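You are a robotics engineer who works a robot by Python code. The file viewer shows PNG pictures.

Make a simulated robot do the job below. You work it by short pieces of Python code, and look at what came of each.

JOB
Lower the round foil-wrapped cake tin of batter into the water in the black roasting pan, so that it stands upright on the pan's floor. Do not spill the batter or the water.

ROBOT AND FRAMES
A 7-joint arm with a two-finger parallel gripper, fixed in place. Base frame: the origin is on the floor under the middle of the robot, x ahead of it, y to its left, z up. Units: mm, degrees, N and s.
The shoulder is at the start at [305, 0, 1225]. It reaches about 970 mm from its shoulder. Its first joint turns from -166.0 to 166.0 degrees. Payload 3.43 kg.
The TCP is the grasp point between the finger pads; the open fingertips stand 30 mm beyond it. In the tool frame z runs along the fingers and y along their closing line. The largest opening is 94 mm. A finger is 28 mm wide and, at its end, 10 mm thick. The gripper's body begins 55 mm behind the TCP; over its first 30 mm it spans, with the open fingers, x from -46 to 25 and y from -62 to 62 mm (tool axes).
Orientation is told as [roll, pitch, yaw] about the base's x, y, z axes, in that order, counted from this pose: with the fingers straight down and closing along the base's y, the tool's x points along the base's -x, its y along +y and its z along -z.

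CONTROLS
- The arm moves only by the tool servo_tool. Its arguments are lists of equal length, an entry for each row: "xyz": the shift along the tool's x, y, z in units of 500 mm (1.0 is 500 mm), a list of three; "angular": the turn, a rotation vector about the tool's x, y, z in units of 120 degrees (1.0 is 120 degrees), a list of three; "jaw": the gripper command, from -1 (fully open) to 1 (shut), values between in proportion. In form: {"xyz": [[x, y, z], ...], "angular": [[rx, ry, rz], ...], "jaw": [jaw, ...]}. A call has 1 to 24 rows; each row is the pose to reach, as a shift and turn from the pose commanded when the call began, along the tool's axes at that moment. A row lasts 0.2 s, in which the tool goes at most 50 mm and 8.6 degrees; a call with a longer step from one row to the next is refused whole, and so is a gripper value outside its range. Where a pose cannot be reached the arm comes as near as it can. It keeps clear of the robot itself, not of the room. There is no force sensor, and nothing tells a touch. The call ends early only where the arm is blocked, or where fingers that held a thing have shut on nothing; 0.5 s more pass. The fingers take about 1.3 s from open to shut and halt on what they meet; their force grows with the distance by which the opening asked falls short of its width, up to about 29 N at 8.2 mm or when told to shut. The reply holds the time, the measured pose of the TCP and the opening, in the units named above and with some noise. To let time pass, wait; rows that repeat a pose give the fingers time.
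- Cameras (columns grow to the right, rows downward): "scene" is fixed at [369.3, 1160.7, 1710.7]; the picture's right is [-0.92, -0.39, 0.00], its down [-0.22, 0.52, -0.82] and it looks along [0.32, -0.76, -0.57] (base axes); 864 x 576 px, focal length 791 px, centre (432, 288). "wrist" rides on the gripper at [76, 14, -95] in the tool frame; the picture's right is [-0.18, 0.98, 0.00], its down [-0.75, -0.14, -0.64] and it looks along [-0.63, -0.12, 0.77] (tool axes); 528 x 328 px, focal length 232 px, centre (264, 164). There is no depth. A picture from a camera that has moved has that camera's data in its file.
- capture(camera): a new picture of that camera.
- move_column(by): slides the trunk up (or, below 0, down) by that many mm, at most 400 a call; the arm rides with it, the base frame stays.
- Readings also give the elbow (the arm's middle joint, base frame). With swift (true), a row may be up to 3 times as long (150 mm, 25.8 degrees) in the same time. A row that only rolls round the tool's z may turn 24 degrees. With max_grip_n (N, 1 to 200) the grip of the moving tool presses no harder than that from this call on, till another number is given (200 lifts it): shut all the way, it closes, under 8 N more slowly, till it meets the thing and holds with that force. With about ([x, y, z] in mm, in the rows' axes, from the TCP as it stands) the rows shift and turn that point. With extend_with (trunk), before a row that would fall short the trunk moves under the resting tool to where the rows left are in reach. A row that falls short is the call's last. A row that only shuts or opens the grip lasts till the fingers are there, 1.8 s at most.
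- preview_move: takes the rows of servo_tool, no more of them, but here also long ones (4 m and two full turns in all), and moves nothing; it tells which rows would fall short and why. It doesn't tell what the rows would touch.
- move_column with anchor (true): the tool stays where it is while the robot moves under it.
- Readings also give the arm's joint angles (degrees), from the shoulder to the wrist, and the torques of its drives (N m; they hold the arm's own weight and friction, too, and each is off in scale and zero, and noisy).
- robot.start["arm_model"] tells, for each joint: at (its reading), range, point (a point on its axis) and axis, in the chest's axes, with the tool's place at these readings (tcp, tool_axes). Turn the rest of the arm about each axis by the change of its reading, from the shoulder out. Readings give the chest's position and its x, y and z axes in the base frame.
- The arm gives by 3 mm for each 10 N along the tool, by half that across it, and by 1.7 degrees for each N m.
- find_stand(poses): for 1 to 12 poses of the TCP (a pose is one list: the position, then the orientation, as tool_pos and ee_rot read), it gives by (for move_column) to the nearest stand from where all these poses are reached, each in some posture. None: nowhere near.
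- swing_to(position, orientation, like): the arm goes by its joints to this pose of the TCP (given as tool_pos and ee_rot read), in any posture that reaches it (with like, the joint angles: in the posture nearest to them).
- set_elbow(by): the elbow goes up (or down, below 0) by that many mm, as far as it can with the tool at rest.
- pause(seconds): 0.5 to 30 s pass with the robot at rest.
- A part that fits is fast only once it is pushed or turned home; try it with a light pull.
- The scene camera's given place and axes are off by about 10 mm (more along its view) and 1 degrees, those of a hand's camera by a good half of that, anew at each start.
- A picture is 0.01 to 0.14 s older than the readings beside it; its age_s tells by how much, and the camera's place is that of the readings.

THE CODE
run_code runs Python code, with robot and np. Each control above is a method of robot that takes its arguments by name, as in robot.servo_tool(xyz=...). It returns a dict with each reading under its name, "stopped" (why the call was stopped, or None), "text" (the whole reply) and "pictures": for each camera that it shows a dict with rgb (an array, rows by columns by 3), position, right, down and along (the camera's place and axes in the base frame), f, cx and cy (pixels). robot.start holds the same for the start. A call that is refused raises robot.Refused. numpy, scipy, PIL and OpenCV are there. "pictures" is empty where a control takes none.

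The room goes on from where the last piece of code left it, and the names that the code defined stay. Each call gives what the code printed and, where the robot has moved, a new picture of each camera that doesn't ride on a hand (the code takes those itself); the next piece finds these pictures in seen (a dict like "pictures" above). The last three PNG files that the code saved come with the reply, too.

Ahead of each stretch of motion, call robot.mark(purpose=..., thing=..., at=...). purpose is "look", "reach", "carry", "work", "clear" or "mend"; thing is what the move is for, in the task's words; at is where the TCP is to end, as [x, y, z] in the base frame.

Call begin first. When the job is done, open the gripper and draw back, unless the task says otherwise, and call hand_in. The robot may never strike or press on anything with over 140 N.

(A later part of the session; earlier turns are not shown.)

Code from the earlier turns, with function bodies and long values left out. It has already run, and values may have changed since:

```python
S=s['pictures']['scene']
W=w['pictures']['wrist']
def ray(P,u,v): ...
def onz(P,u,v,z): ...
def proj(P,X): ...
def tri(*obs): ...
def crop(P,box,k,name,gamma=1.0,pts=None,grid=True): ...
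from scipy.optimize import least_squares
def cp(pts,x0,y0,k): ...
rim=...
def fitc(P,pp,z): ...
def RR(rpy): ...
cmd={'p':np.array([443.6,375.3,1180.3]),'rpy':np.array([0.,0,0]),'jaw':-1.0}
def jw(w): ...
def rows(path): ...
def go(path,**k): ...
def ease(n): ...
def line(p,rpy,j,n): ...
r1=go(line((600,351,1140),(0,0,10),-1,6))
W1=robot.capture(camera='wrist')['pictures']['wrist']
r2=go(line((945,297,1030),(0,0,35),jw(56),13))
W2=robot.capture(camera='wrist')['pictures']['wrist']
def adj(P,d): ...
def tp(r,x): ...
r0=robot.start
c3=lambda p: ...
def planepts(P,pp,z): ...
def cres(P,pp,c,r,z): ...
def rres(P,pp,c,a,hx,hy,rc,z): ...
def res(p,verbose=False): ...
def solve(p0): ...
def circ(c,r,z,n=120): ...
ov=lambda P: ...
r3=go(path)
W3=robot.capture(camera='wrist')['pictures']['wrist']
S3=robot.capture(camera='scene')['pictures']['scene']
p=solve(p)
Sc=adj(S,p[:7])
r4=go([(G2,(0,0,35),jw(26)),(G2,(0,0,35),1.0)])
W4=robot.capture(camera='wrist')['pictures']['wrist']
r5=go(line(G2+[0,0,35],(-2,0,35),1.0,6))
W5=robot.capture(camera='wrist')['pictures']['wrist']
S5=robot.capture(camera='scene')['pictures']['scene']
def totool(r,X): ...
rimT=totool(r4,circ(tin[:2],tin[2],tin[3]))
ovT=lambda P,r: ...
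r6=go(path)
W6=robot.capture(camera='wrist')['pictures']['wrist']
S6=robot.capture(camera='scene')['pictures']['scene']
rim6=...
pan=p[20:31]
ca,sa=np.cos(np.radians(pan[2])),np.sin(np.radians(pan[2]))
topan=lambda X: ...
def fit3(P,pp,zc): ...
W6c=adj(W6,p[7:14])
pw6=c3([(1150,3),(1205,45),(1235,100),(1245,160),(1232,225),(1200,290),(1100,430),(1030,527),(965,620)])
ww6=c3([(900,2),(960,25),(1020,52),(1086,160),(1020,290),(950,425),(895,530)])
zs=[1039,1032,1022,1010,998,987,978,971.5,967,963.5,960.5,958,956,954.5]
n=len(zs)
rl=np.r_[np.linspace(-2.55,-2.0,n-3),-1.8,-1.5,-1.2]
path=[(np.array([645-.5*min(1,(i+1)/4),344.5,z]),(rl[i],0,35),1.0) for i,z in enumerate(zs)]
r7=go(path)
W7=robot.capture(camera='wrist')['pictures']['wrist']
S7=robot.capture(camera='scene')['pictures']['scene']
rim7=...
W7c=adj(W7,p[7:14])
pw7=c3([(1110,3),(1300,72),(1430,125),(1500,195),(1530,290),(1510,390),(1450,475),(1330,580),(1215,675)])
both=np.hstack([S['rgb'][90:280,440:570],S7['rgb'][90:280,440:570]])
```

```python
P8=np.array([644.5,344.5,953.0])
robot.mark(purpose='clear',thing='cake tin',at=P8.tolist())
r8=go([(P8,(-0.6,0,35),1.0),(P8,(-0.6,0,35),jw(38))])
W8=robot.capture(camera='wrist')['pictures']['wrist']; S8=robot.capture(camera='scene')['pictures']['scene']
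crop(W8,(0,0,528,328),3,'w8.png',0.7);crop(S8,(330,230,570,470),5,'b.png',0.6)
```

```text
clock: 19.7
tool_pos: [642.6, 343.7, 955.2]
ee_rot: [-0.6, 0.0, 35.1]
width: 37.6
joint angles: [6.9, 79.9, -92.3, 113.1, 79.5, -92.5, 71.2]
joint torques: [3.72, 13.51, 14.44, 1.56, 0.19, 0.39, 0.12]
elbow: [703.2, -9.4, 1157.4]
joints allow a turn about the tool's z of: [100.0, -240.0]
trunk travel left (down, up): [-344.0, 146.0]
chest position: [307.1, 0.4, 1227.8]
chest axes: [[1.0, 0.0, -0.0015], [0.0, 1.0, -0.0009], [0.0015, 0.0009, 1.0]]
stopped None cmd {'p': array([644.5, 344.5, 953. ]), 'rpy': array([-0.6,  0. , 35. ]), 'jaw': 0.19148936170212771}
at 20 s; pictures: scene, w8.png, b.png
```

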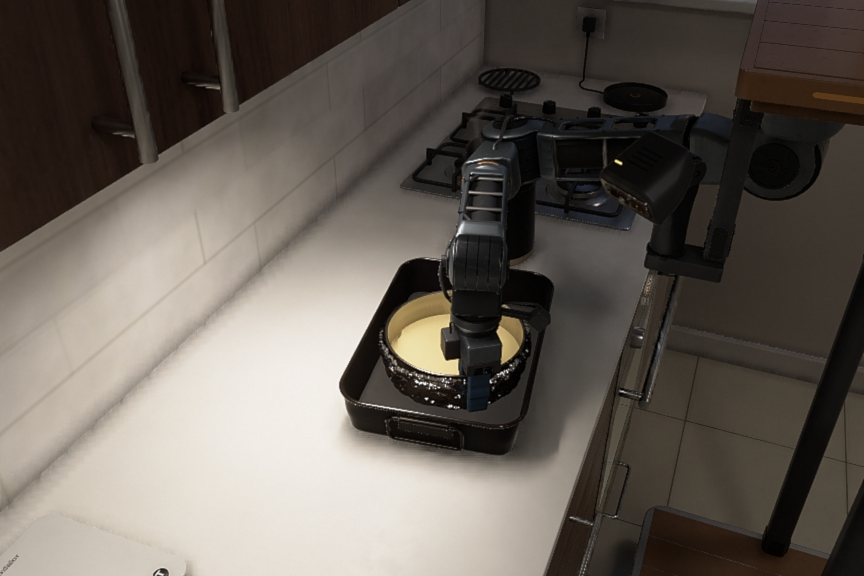

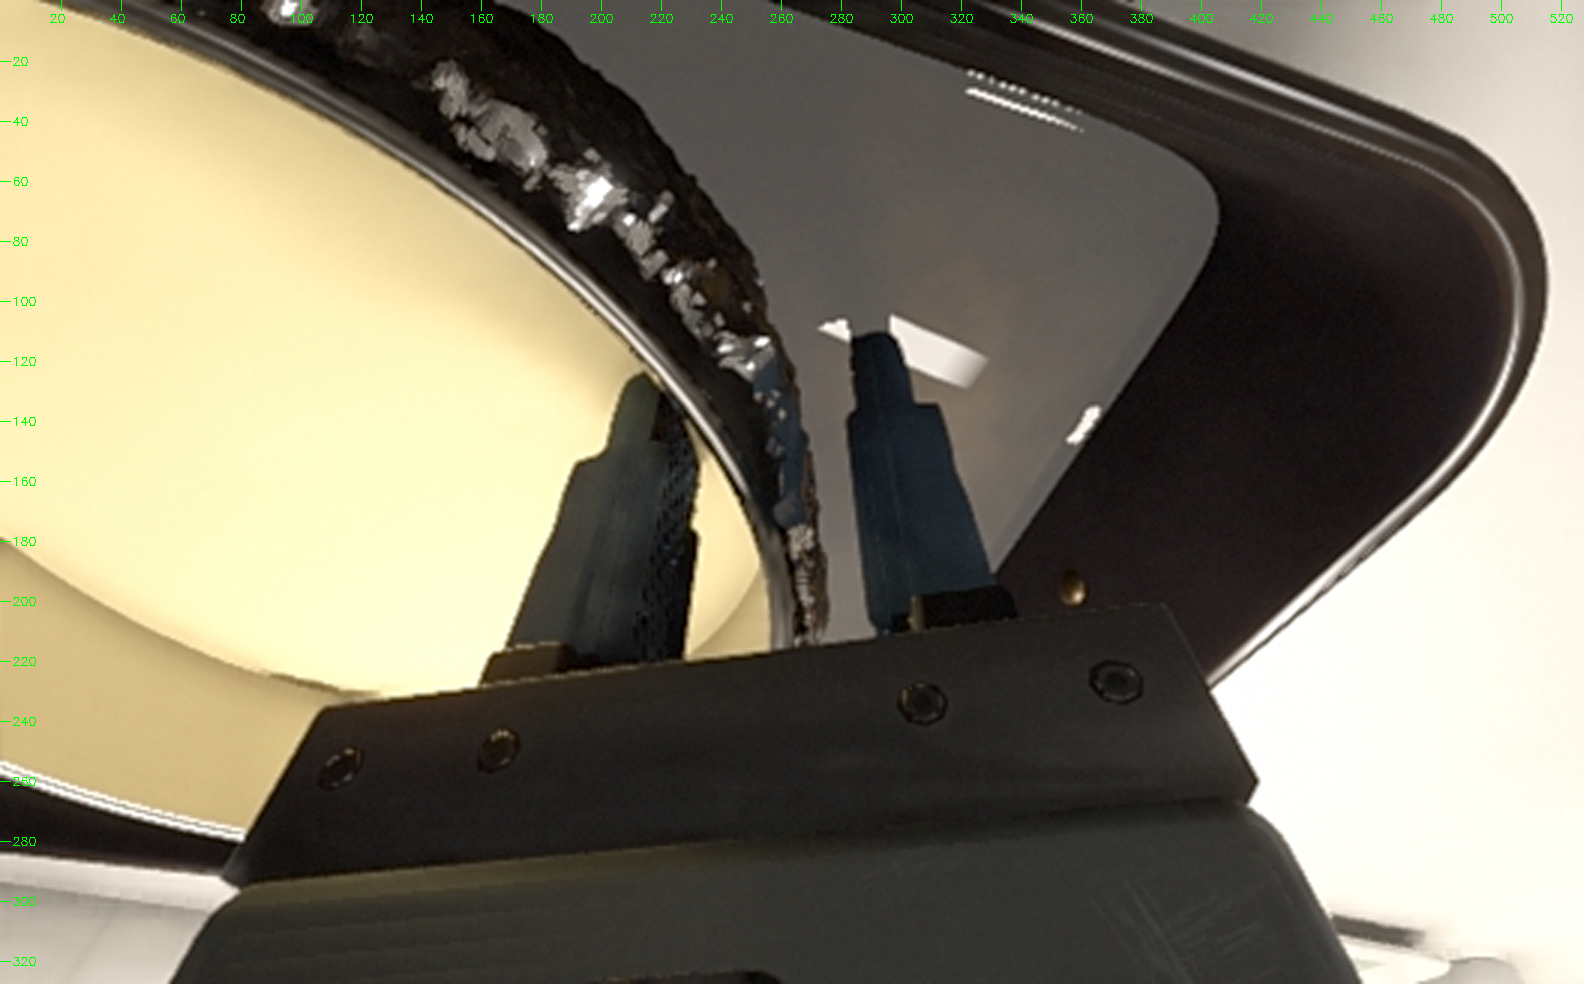

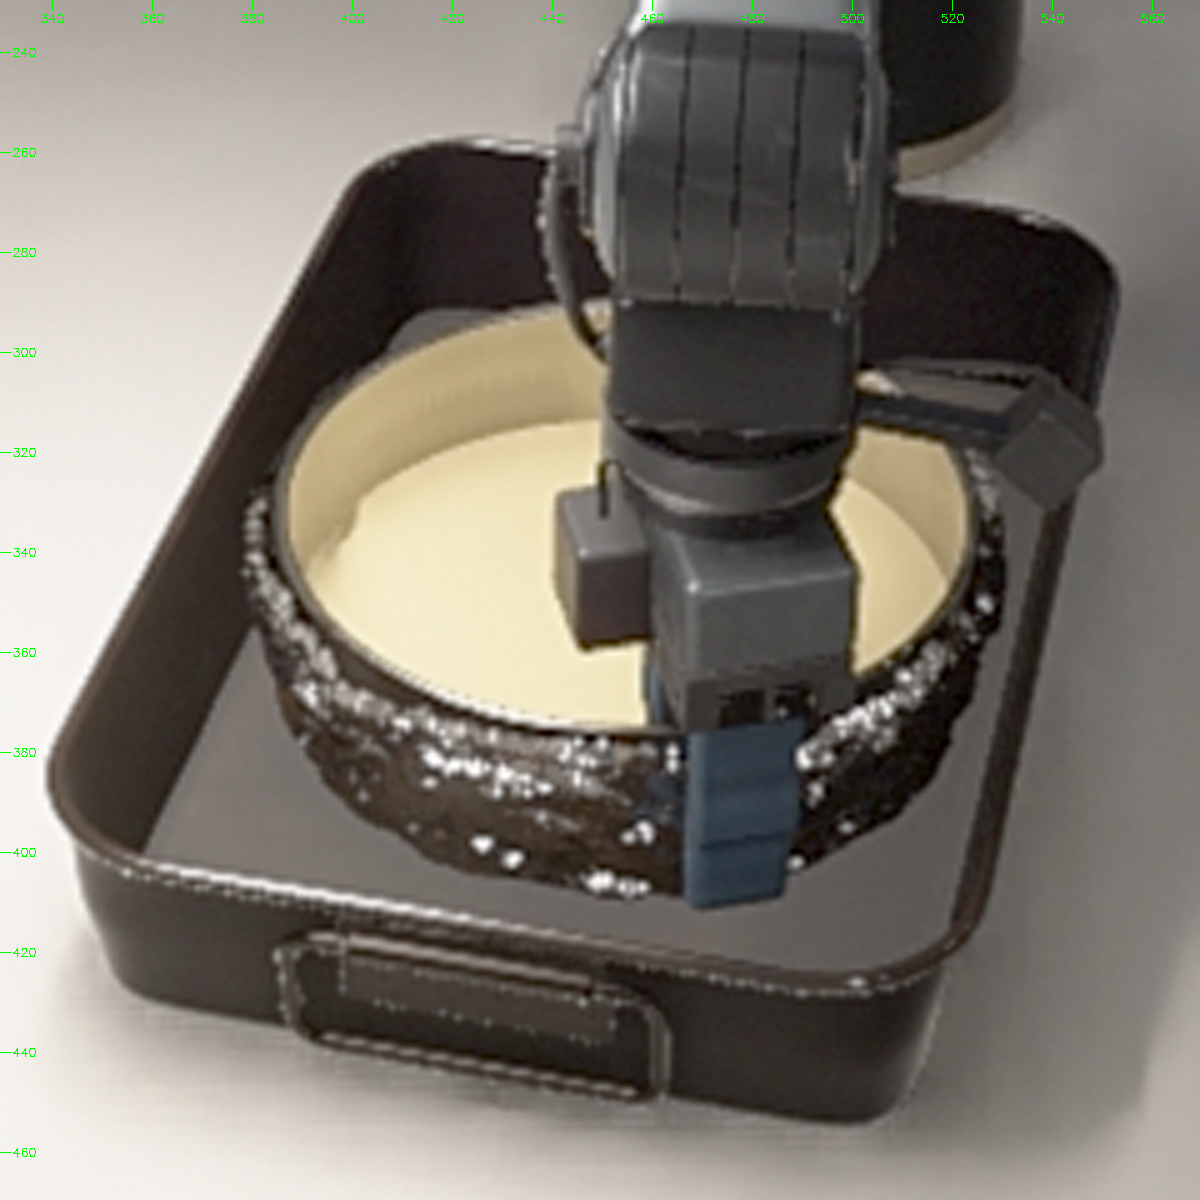

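```python
E=np.array([540,370,1150.]);robot.mark(purpose='clear',thing='cake tin',at=E.tolist())
n=10;p_=cmd['p'].copy();j0=cmd['jaw'];ez=ease(n);exy=np.r_[np.zeros(4),ease(6)]
path=[(np.r_[p_[:2]+(E[:2]-p_[:2])*exy[i],p_[2]+(E[2]-p_[2])*ez[i]],(-.6*(1-ez[i]),0,35-20*exy[i]),j0+(-1-j0)*exy[i]) for i in range(n)]
r9=go(path)
W9=robot.capture(camera='wrist')['pictures']['wrist']; S9=robot.capture(camera='scene')['pictures']['scene']
crop(W9,(0,0,528,328),3,'w9.png',0.7);crop(S9,(320,200,600,480),5,'b.png',0.6)
```

```text
clock: 22.2
tool_pos: [539.9, 367.6, 1152.5]
ee_rot: [-0.1, 0.0, 14.9]
width: 94.0
joint angles: [-1.8, 100.0, -76.7, 119.4, 105.1, -96.6, 108.3]
joint torques: [2.15, 13.23, 13.93, -1.9, 0.16, 0.45, 0.08]
elbow: [699.9, 48.8, 1307.5]
joints allow a turn about the tool's z of: [70.0, -20.0]
trunk travel left (down, up): [-344.0, 146.0]
chest position: [307.1, 0.1, 1228.1]
chest axes: [[1.0, 0.0, -0.0015], [0.0, 1.0, -0.0007], [0.0015, 0.0007, 1.0]]
stopped None cmd {'p': array([ 540.,  370., 1150.]), 'rpy': array([-0.,  0., 15.]), 'jaw': np.float64(-0.9999999999999999)}
at 22 s; pictures: scene, w9.png, b.png
```

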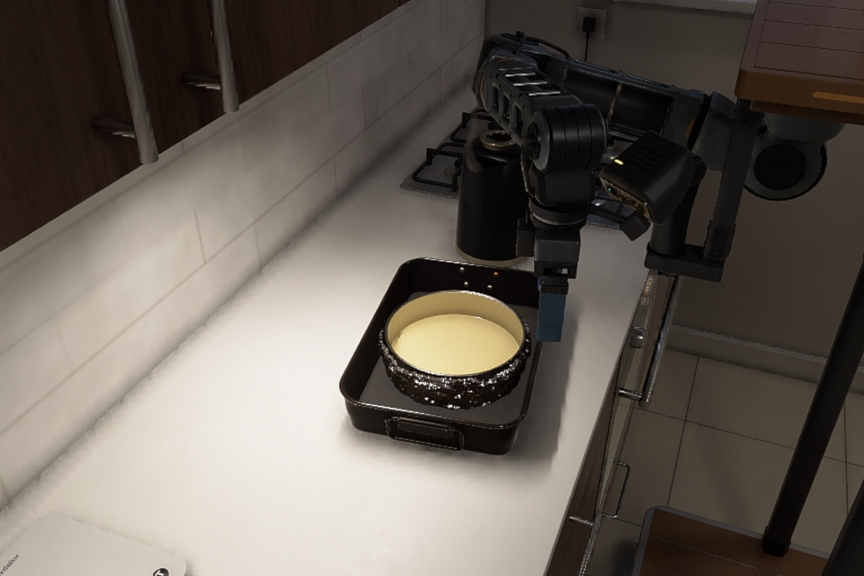

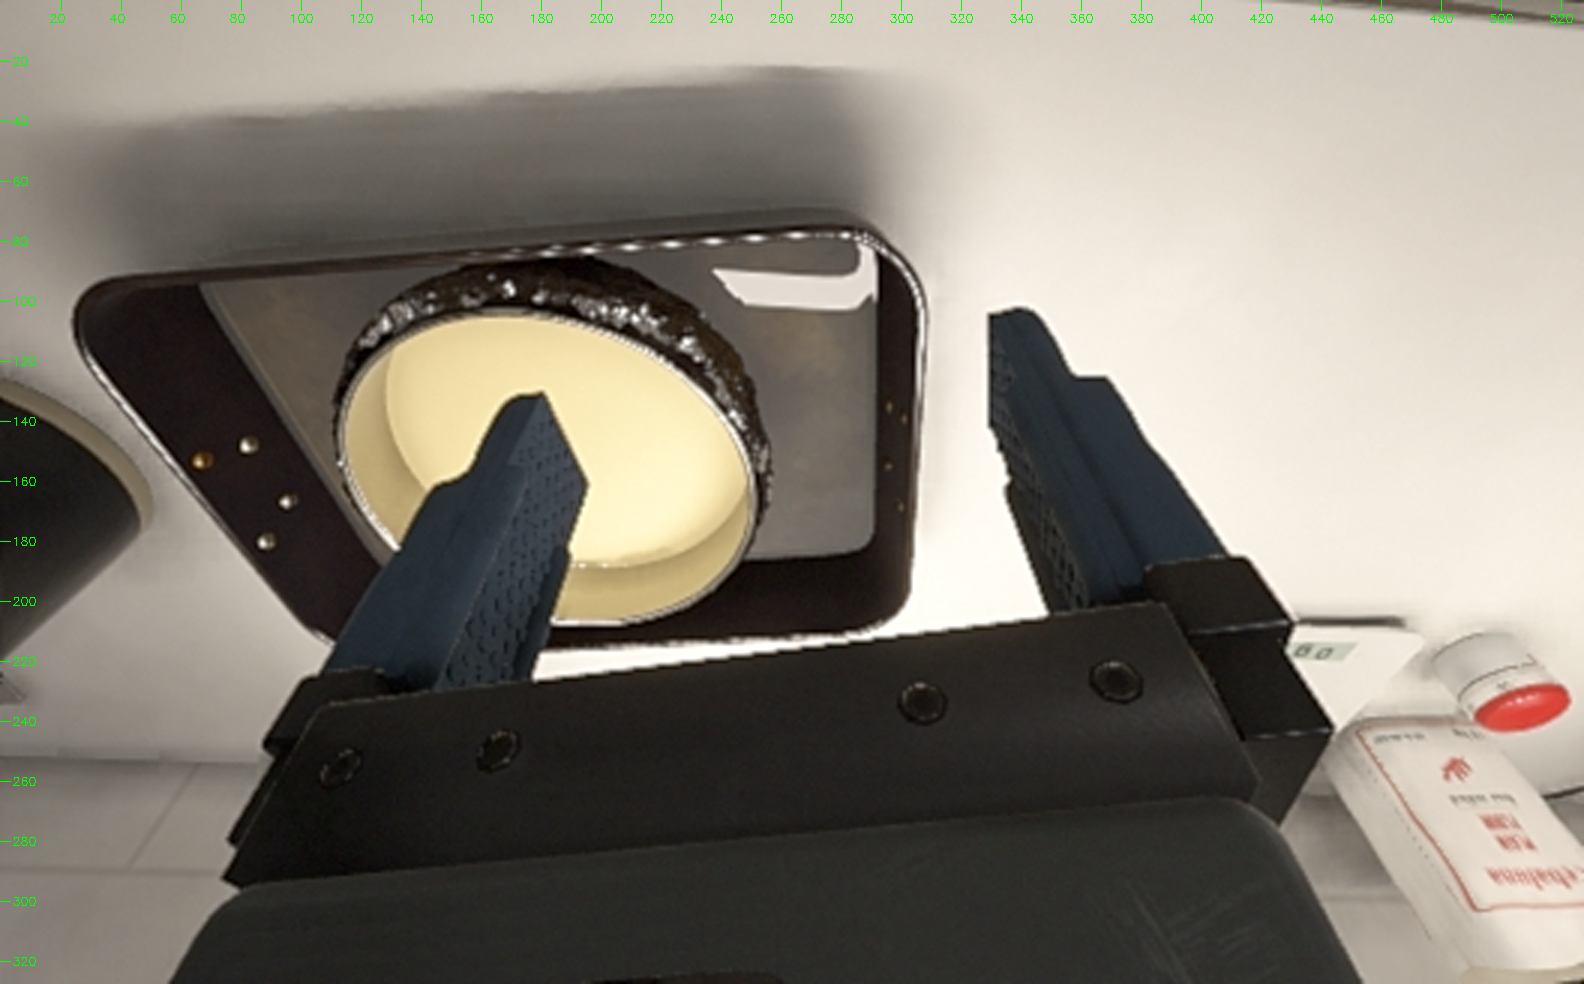

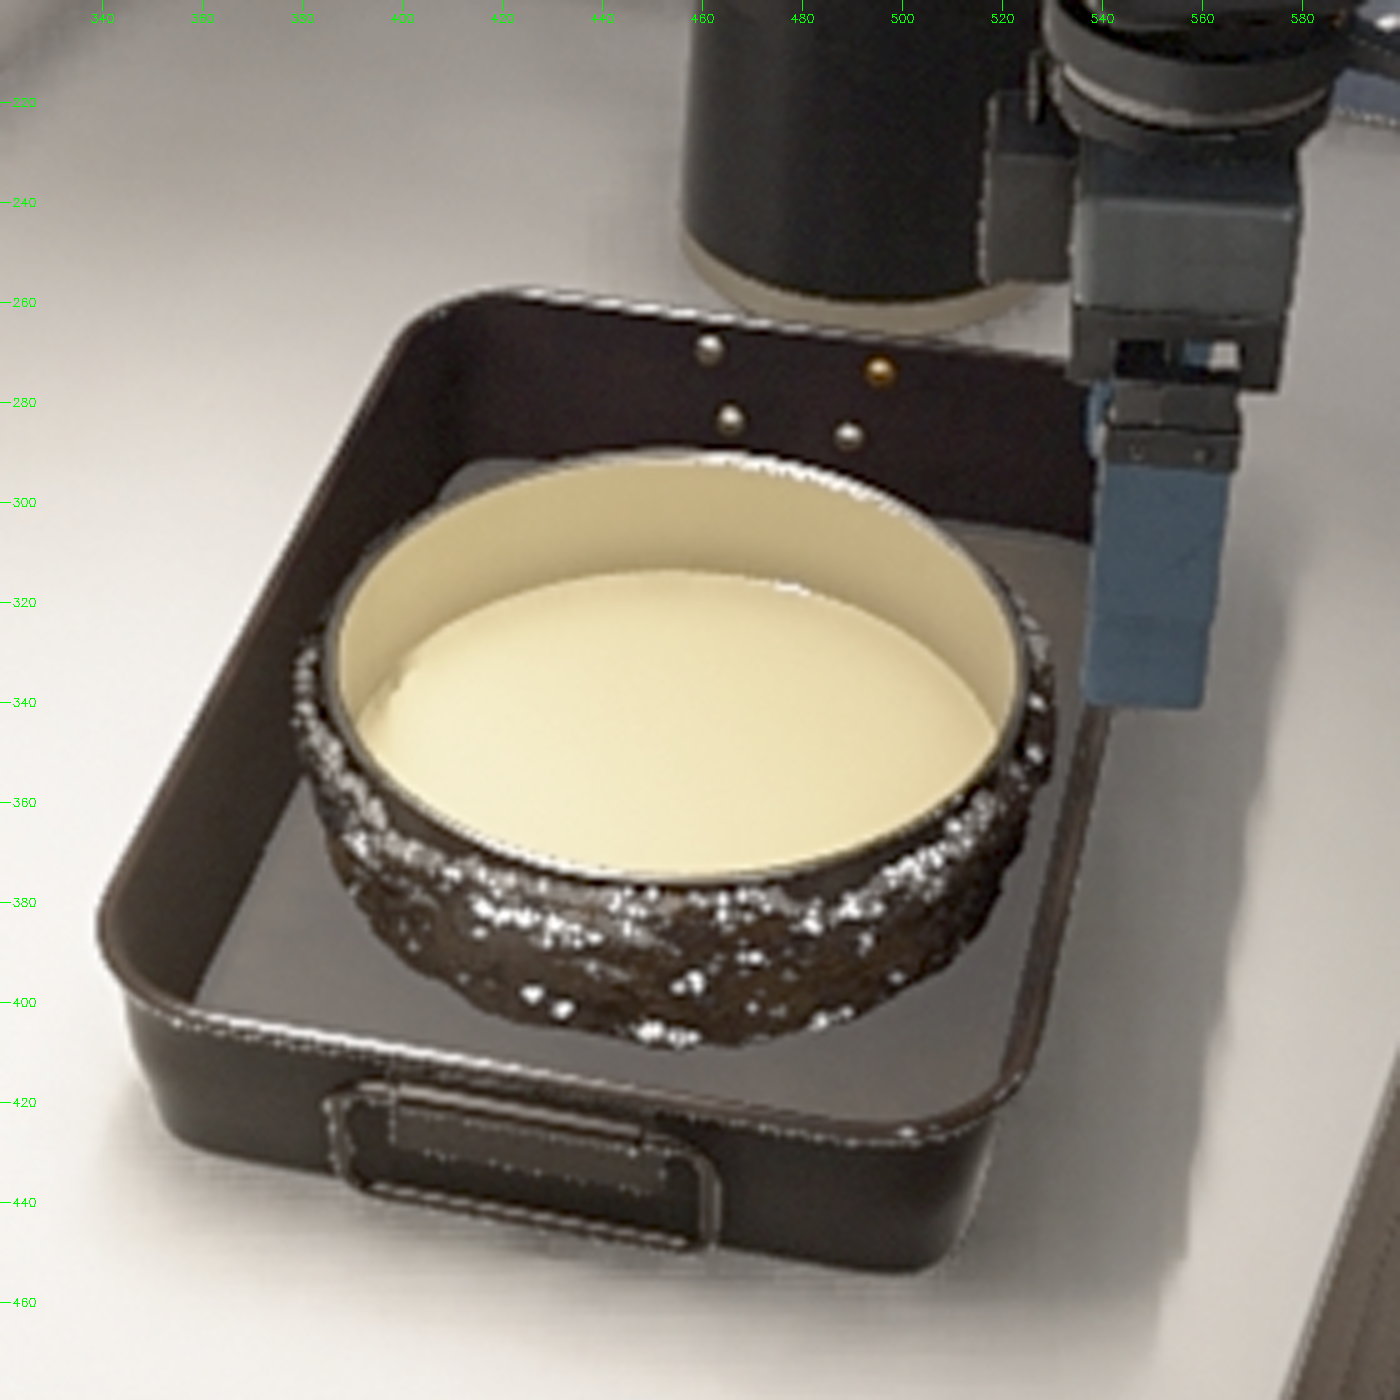

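```python
both=np.hstack([X['rgb'][110:280,445:545] for X in (S,S7,S8,S9)])
crop({'rgb':both},(0,0,400,170),4,'a.png',0.45,grid=False)
def edge(P,row,x0,x1):
    g=P['rgb'][row-2:row+3,x0:x1].astype(float).mean((0,2));g=(g-g.min())/(g.max()-g.min())
    i=np.where(np.diff(np.sign(g-.5))!=0)[0][0];return round(x0+i+(g[i]-.5)/(g[i]-g[i+1]),2)
for n,X in [('S',S),('S3',S3),('S5',S5),('S9',S9)]: print(n,'left',edge(X,220,450,466),edge(X,238,450,466))
for n,X in [('S',S),('S5',S5),('S6',S6),('S7',S7),('S8',S8)]: print(n,'right',edge(X,225,526,542),edge(X,240,526,542))
rim9=cp([(340,660),(358,595),(420,530),(520,482),(650,459),(780,472),(900,520),(985,590),(1017,680),(990,750),(920,815),(820,858),(700,874),(580,863),(470,825),(380,755)],320,200,5)
print(fit3(Sc,rim9,968))
```

```text
S left 458.64 457.48
S3 left 458.6 457.55
S5 left 458.57 457.59
S9 left 457.38 456.35
S right 533.52 532.77
S5 right 533.6 532.91
S6 right 533.62 532.99
S7 right 533.64 533.01
S8 right 534.05 533.25
(array([704.3, 260.2, 102.3]), array([-0.9,  0. ]), np.float64(0.5040214583450979))
at 22 s; pictures: a.png
```

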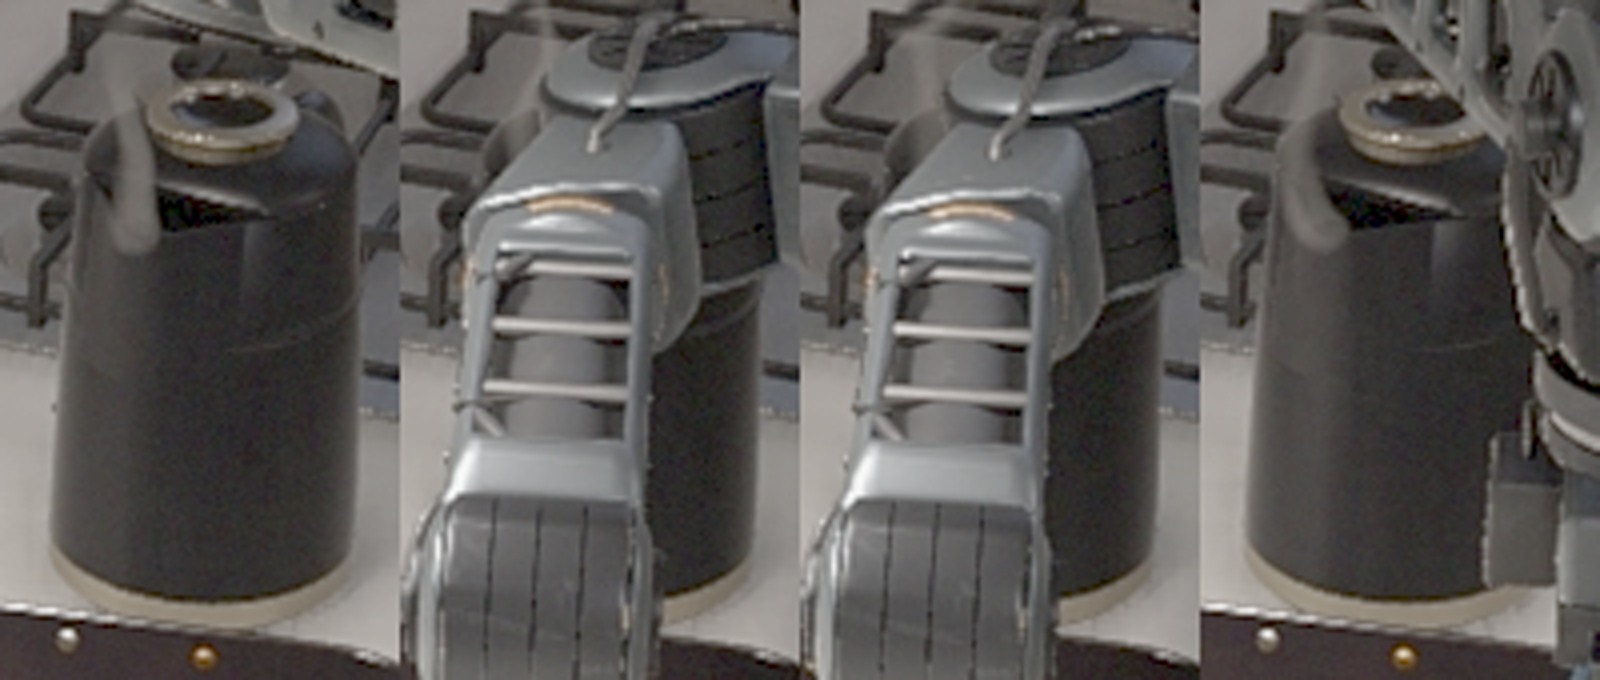

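Request:
hand_in()

```text
Handed in.
```

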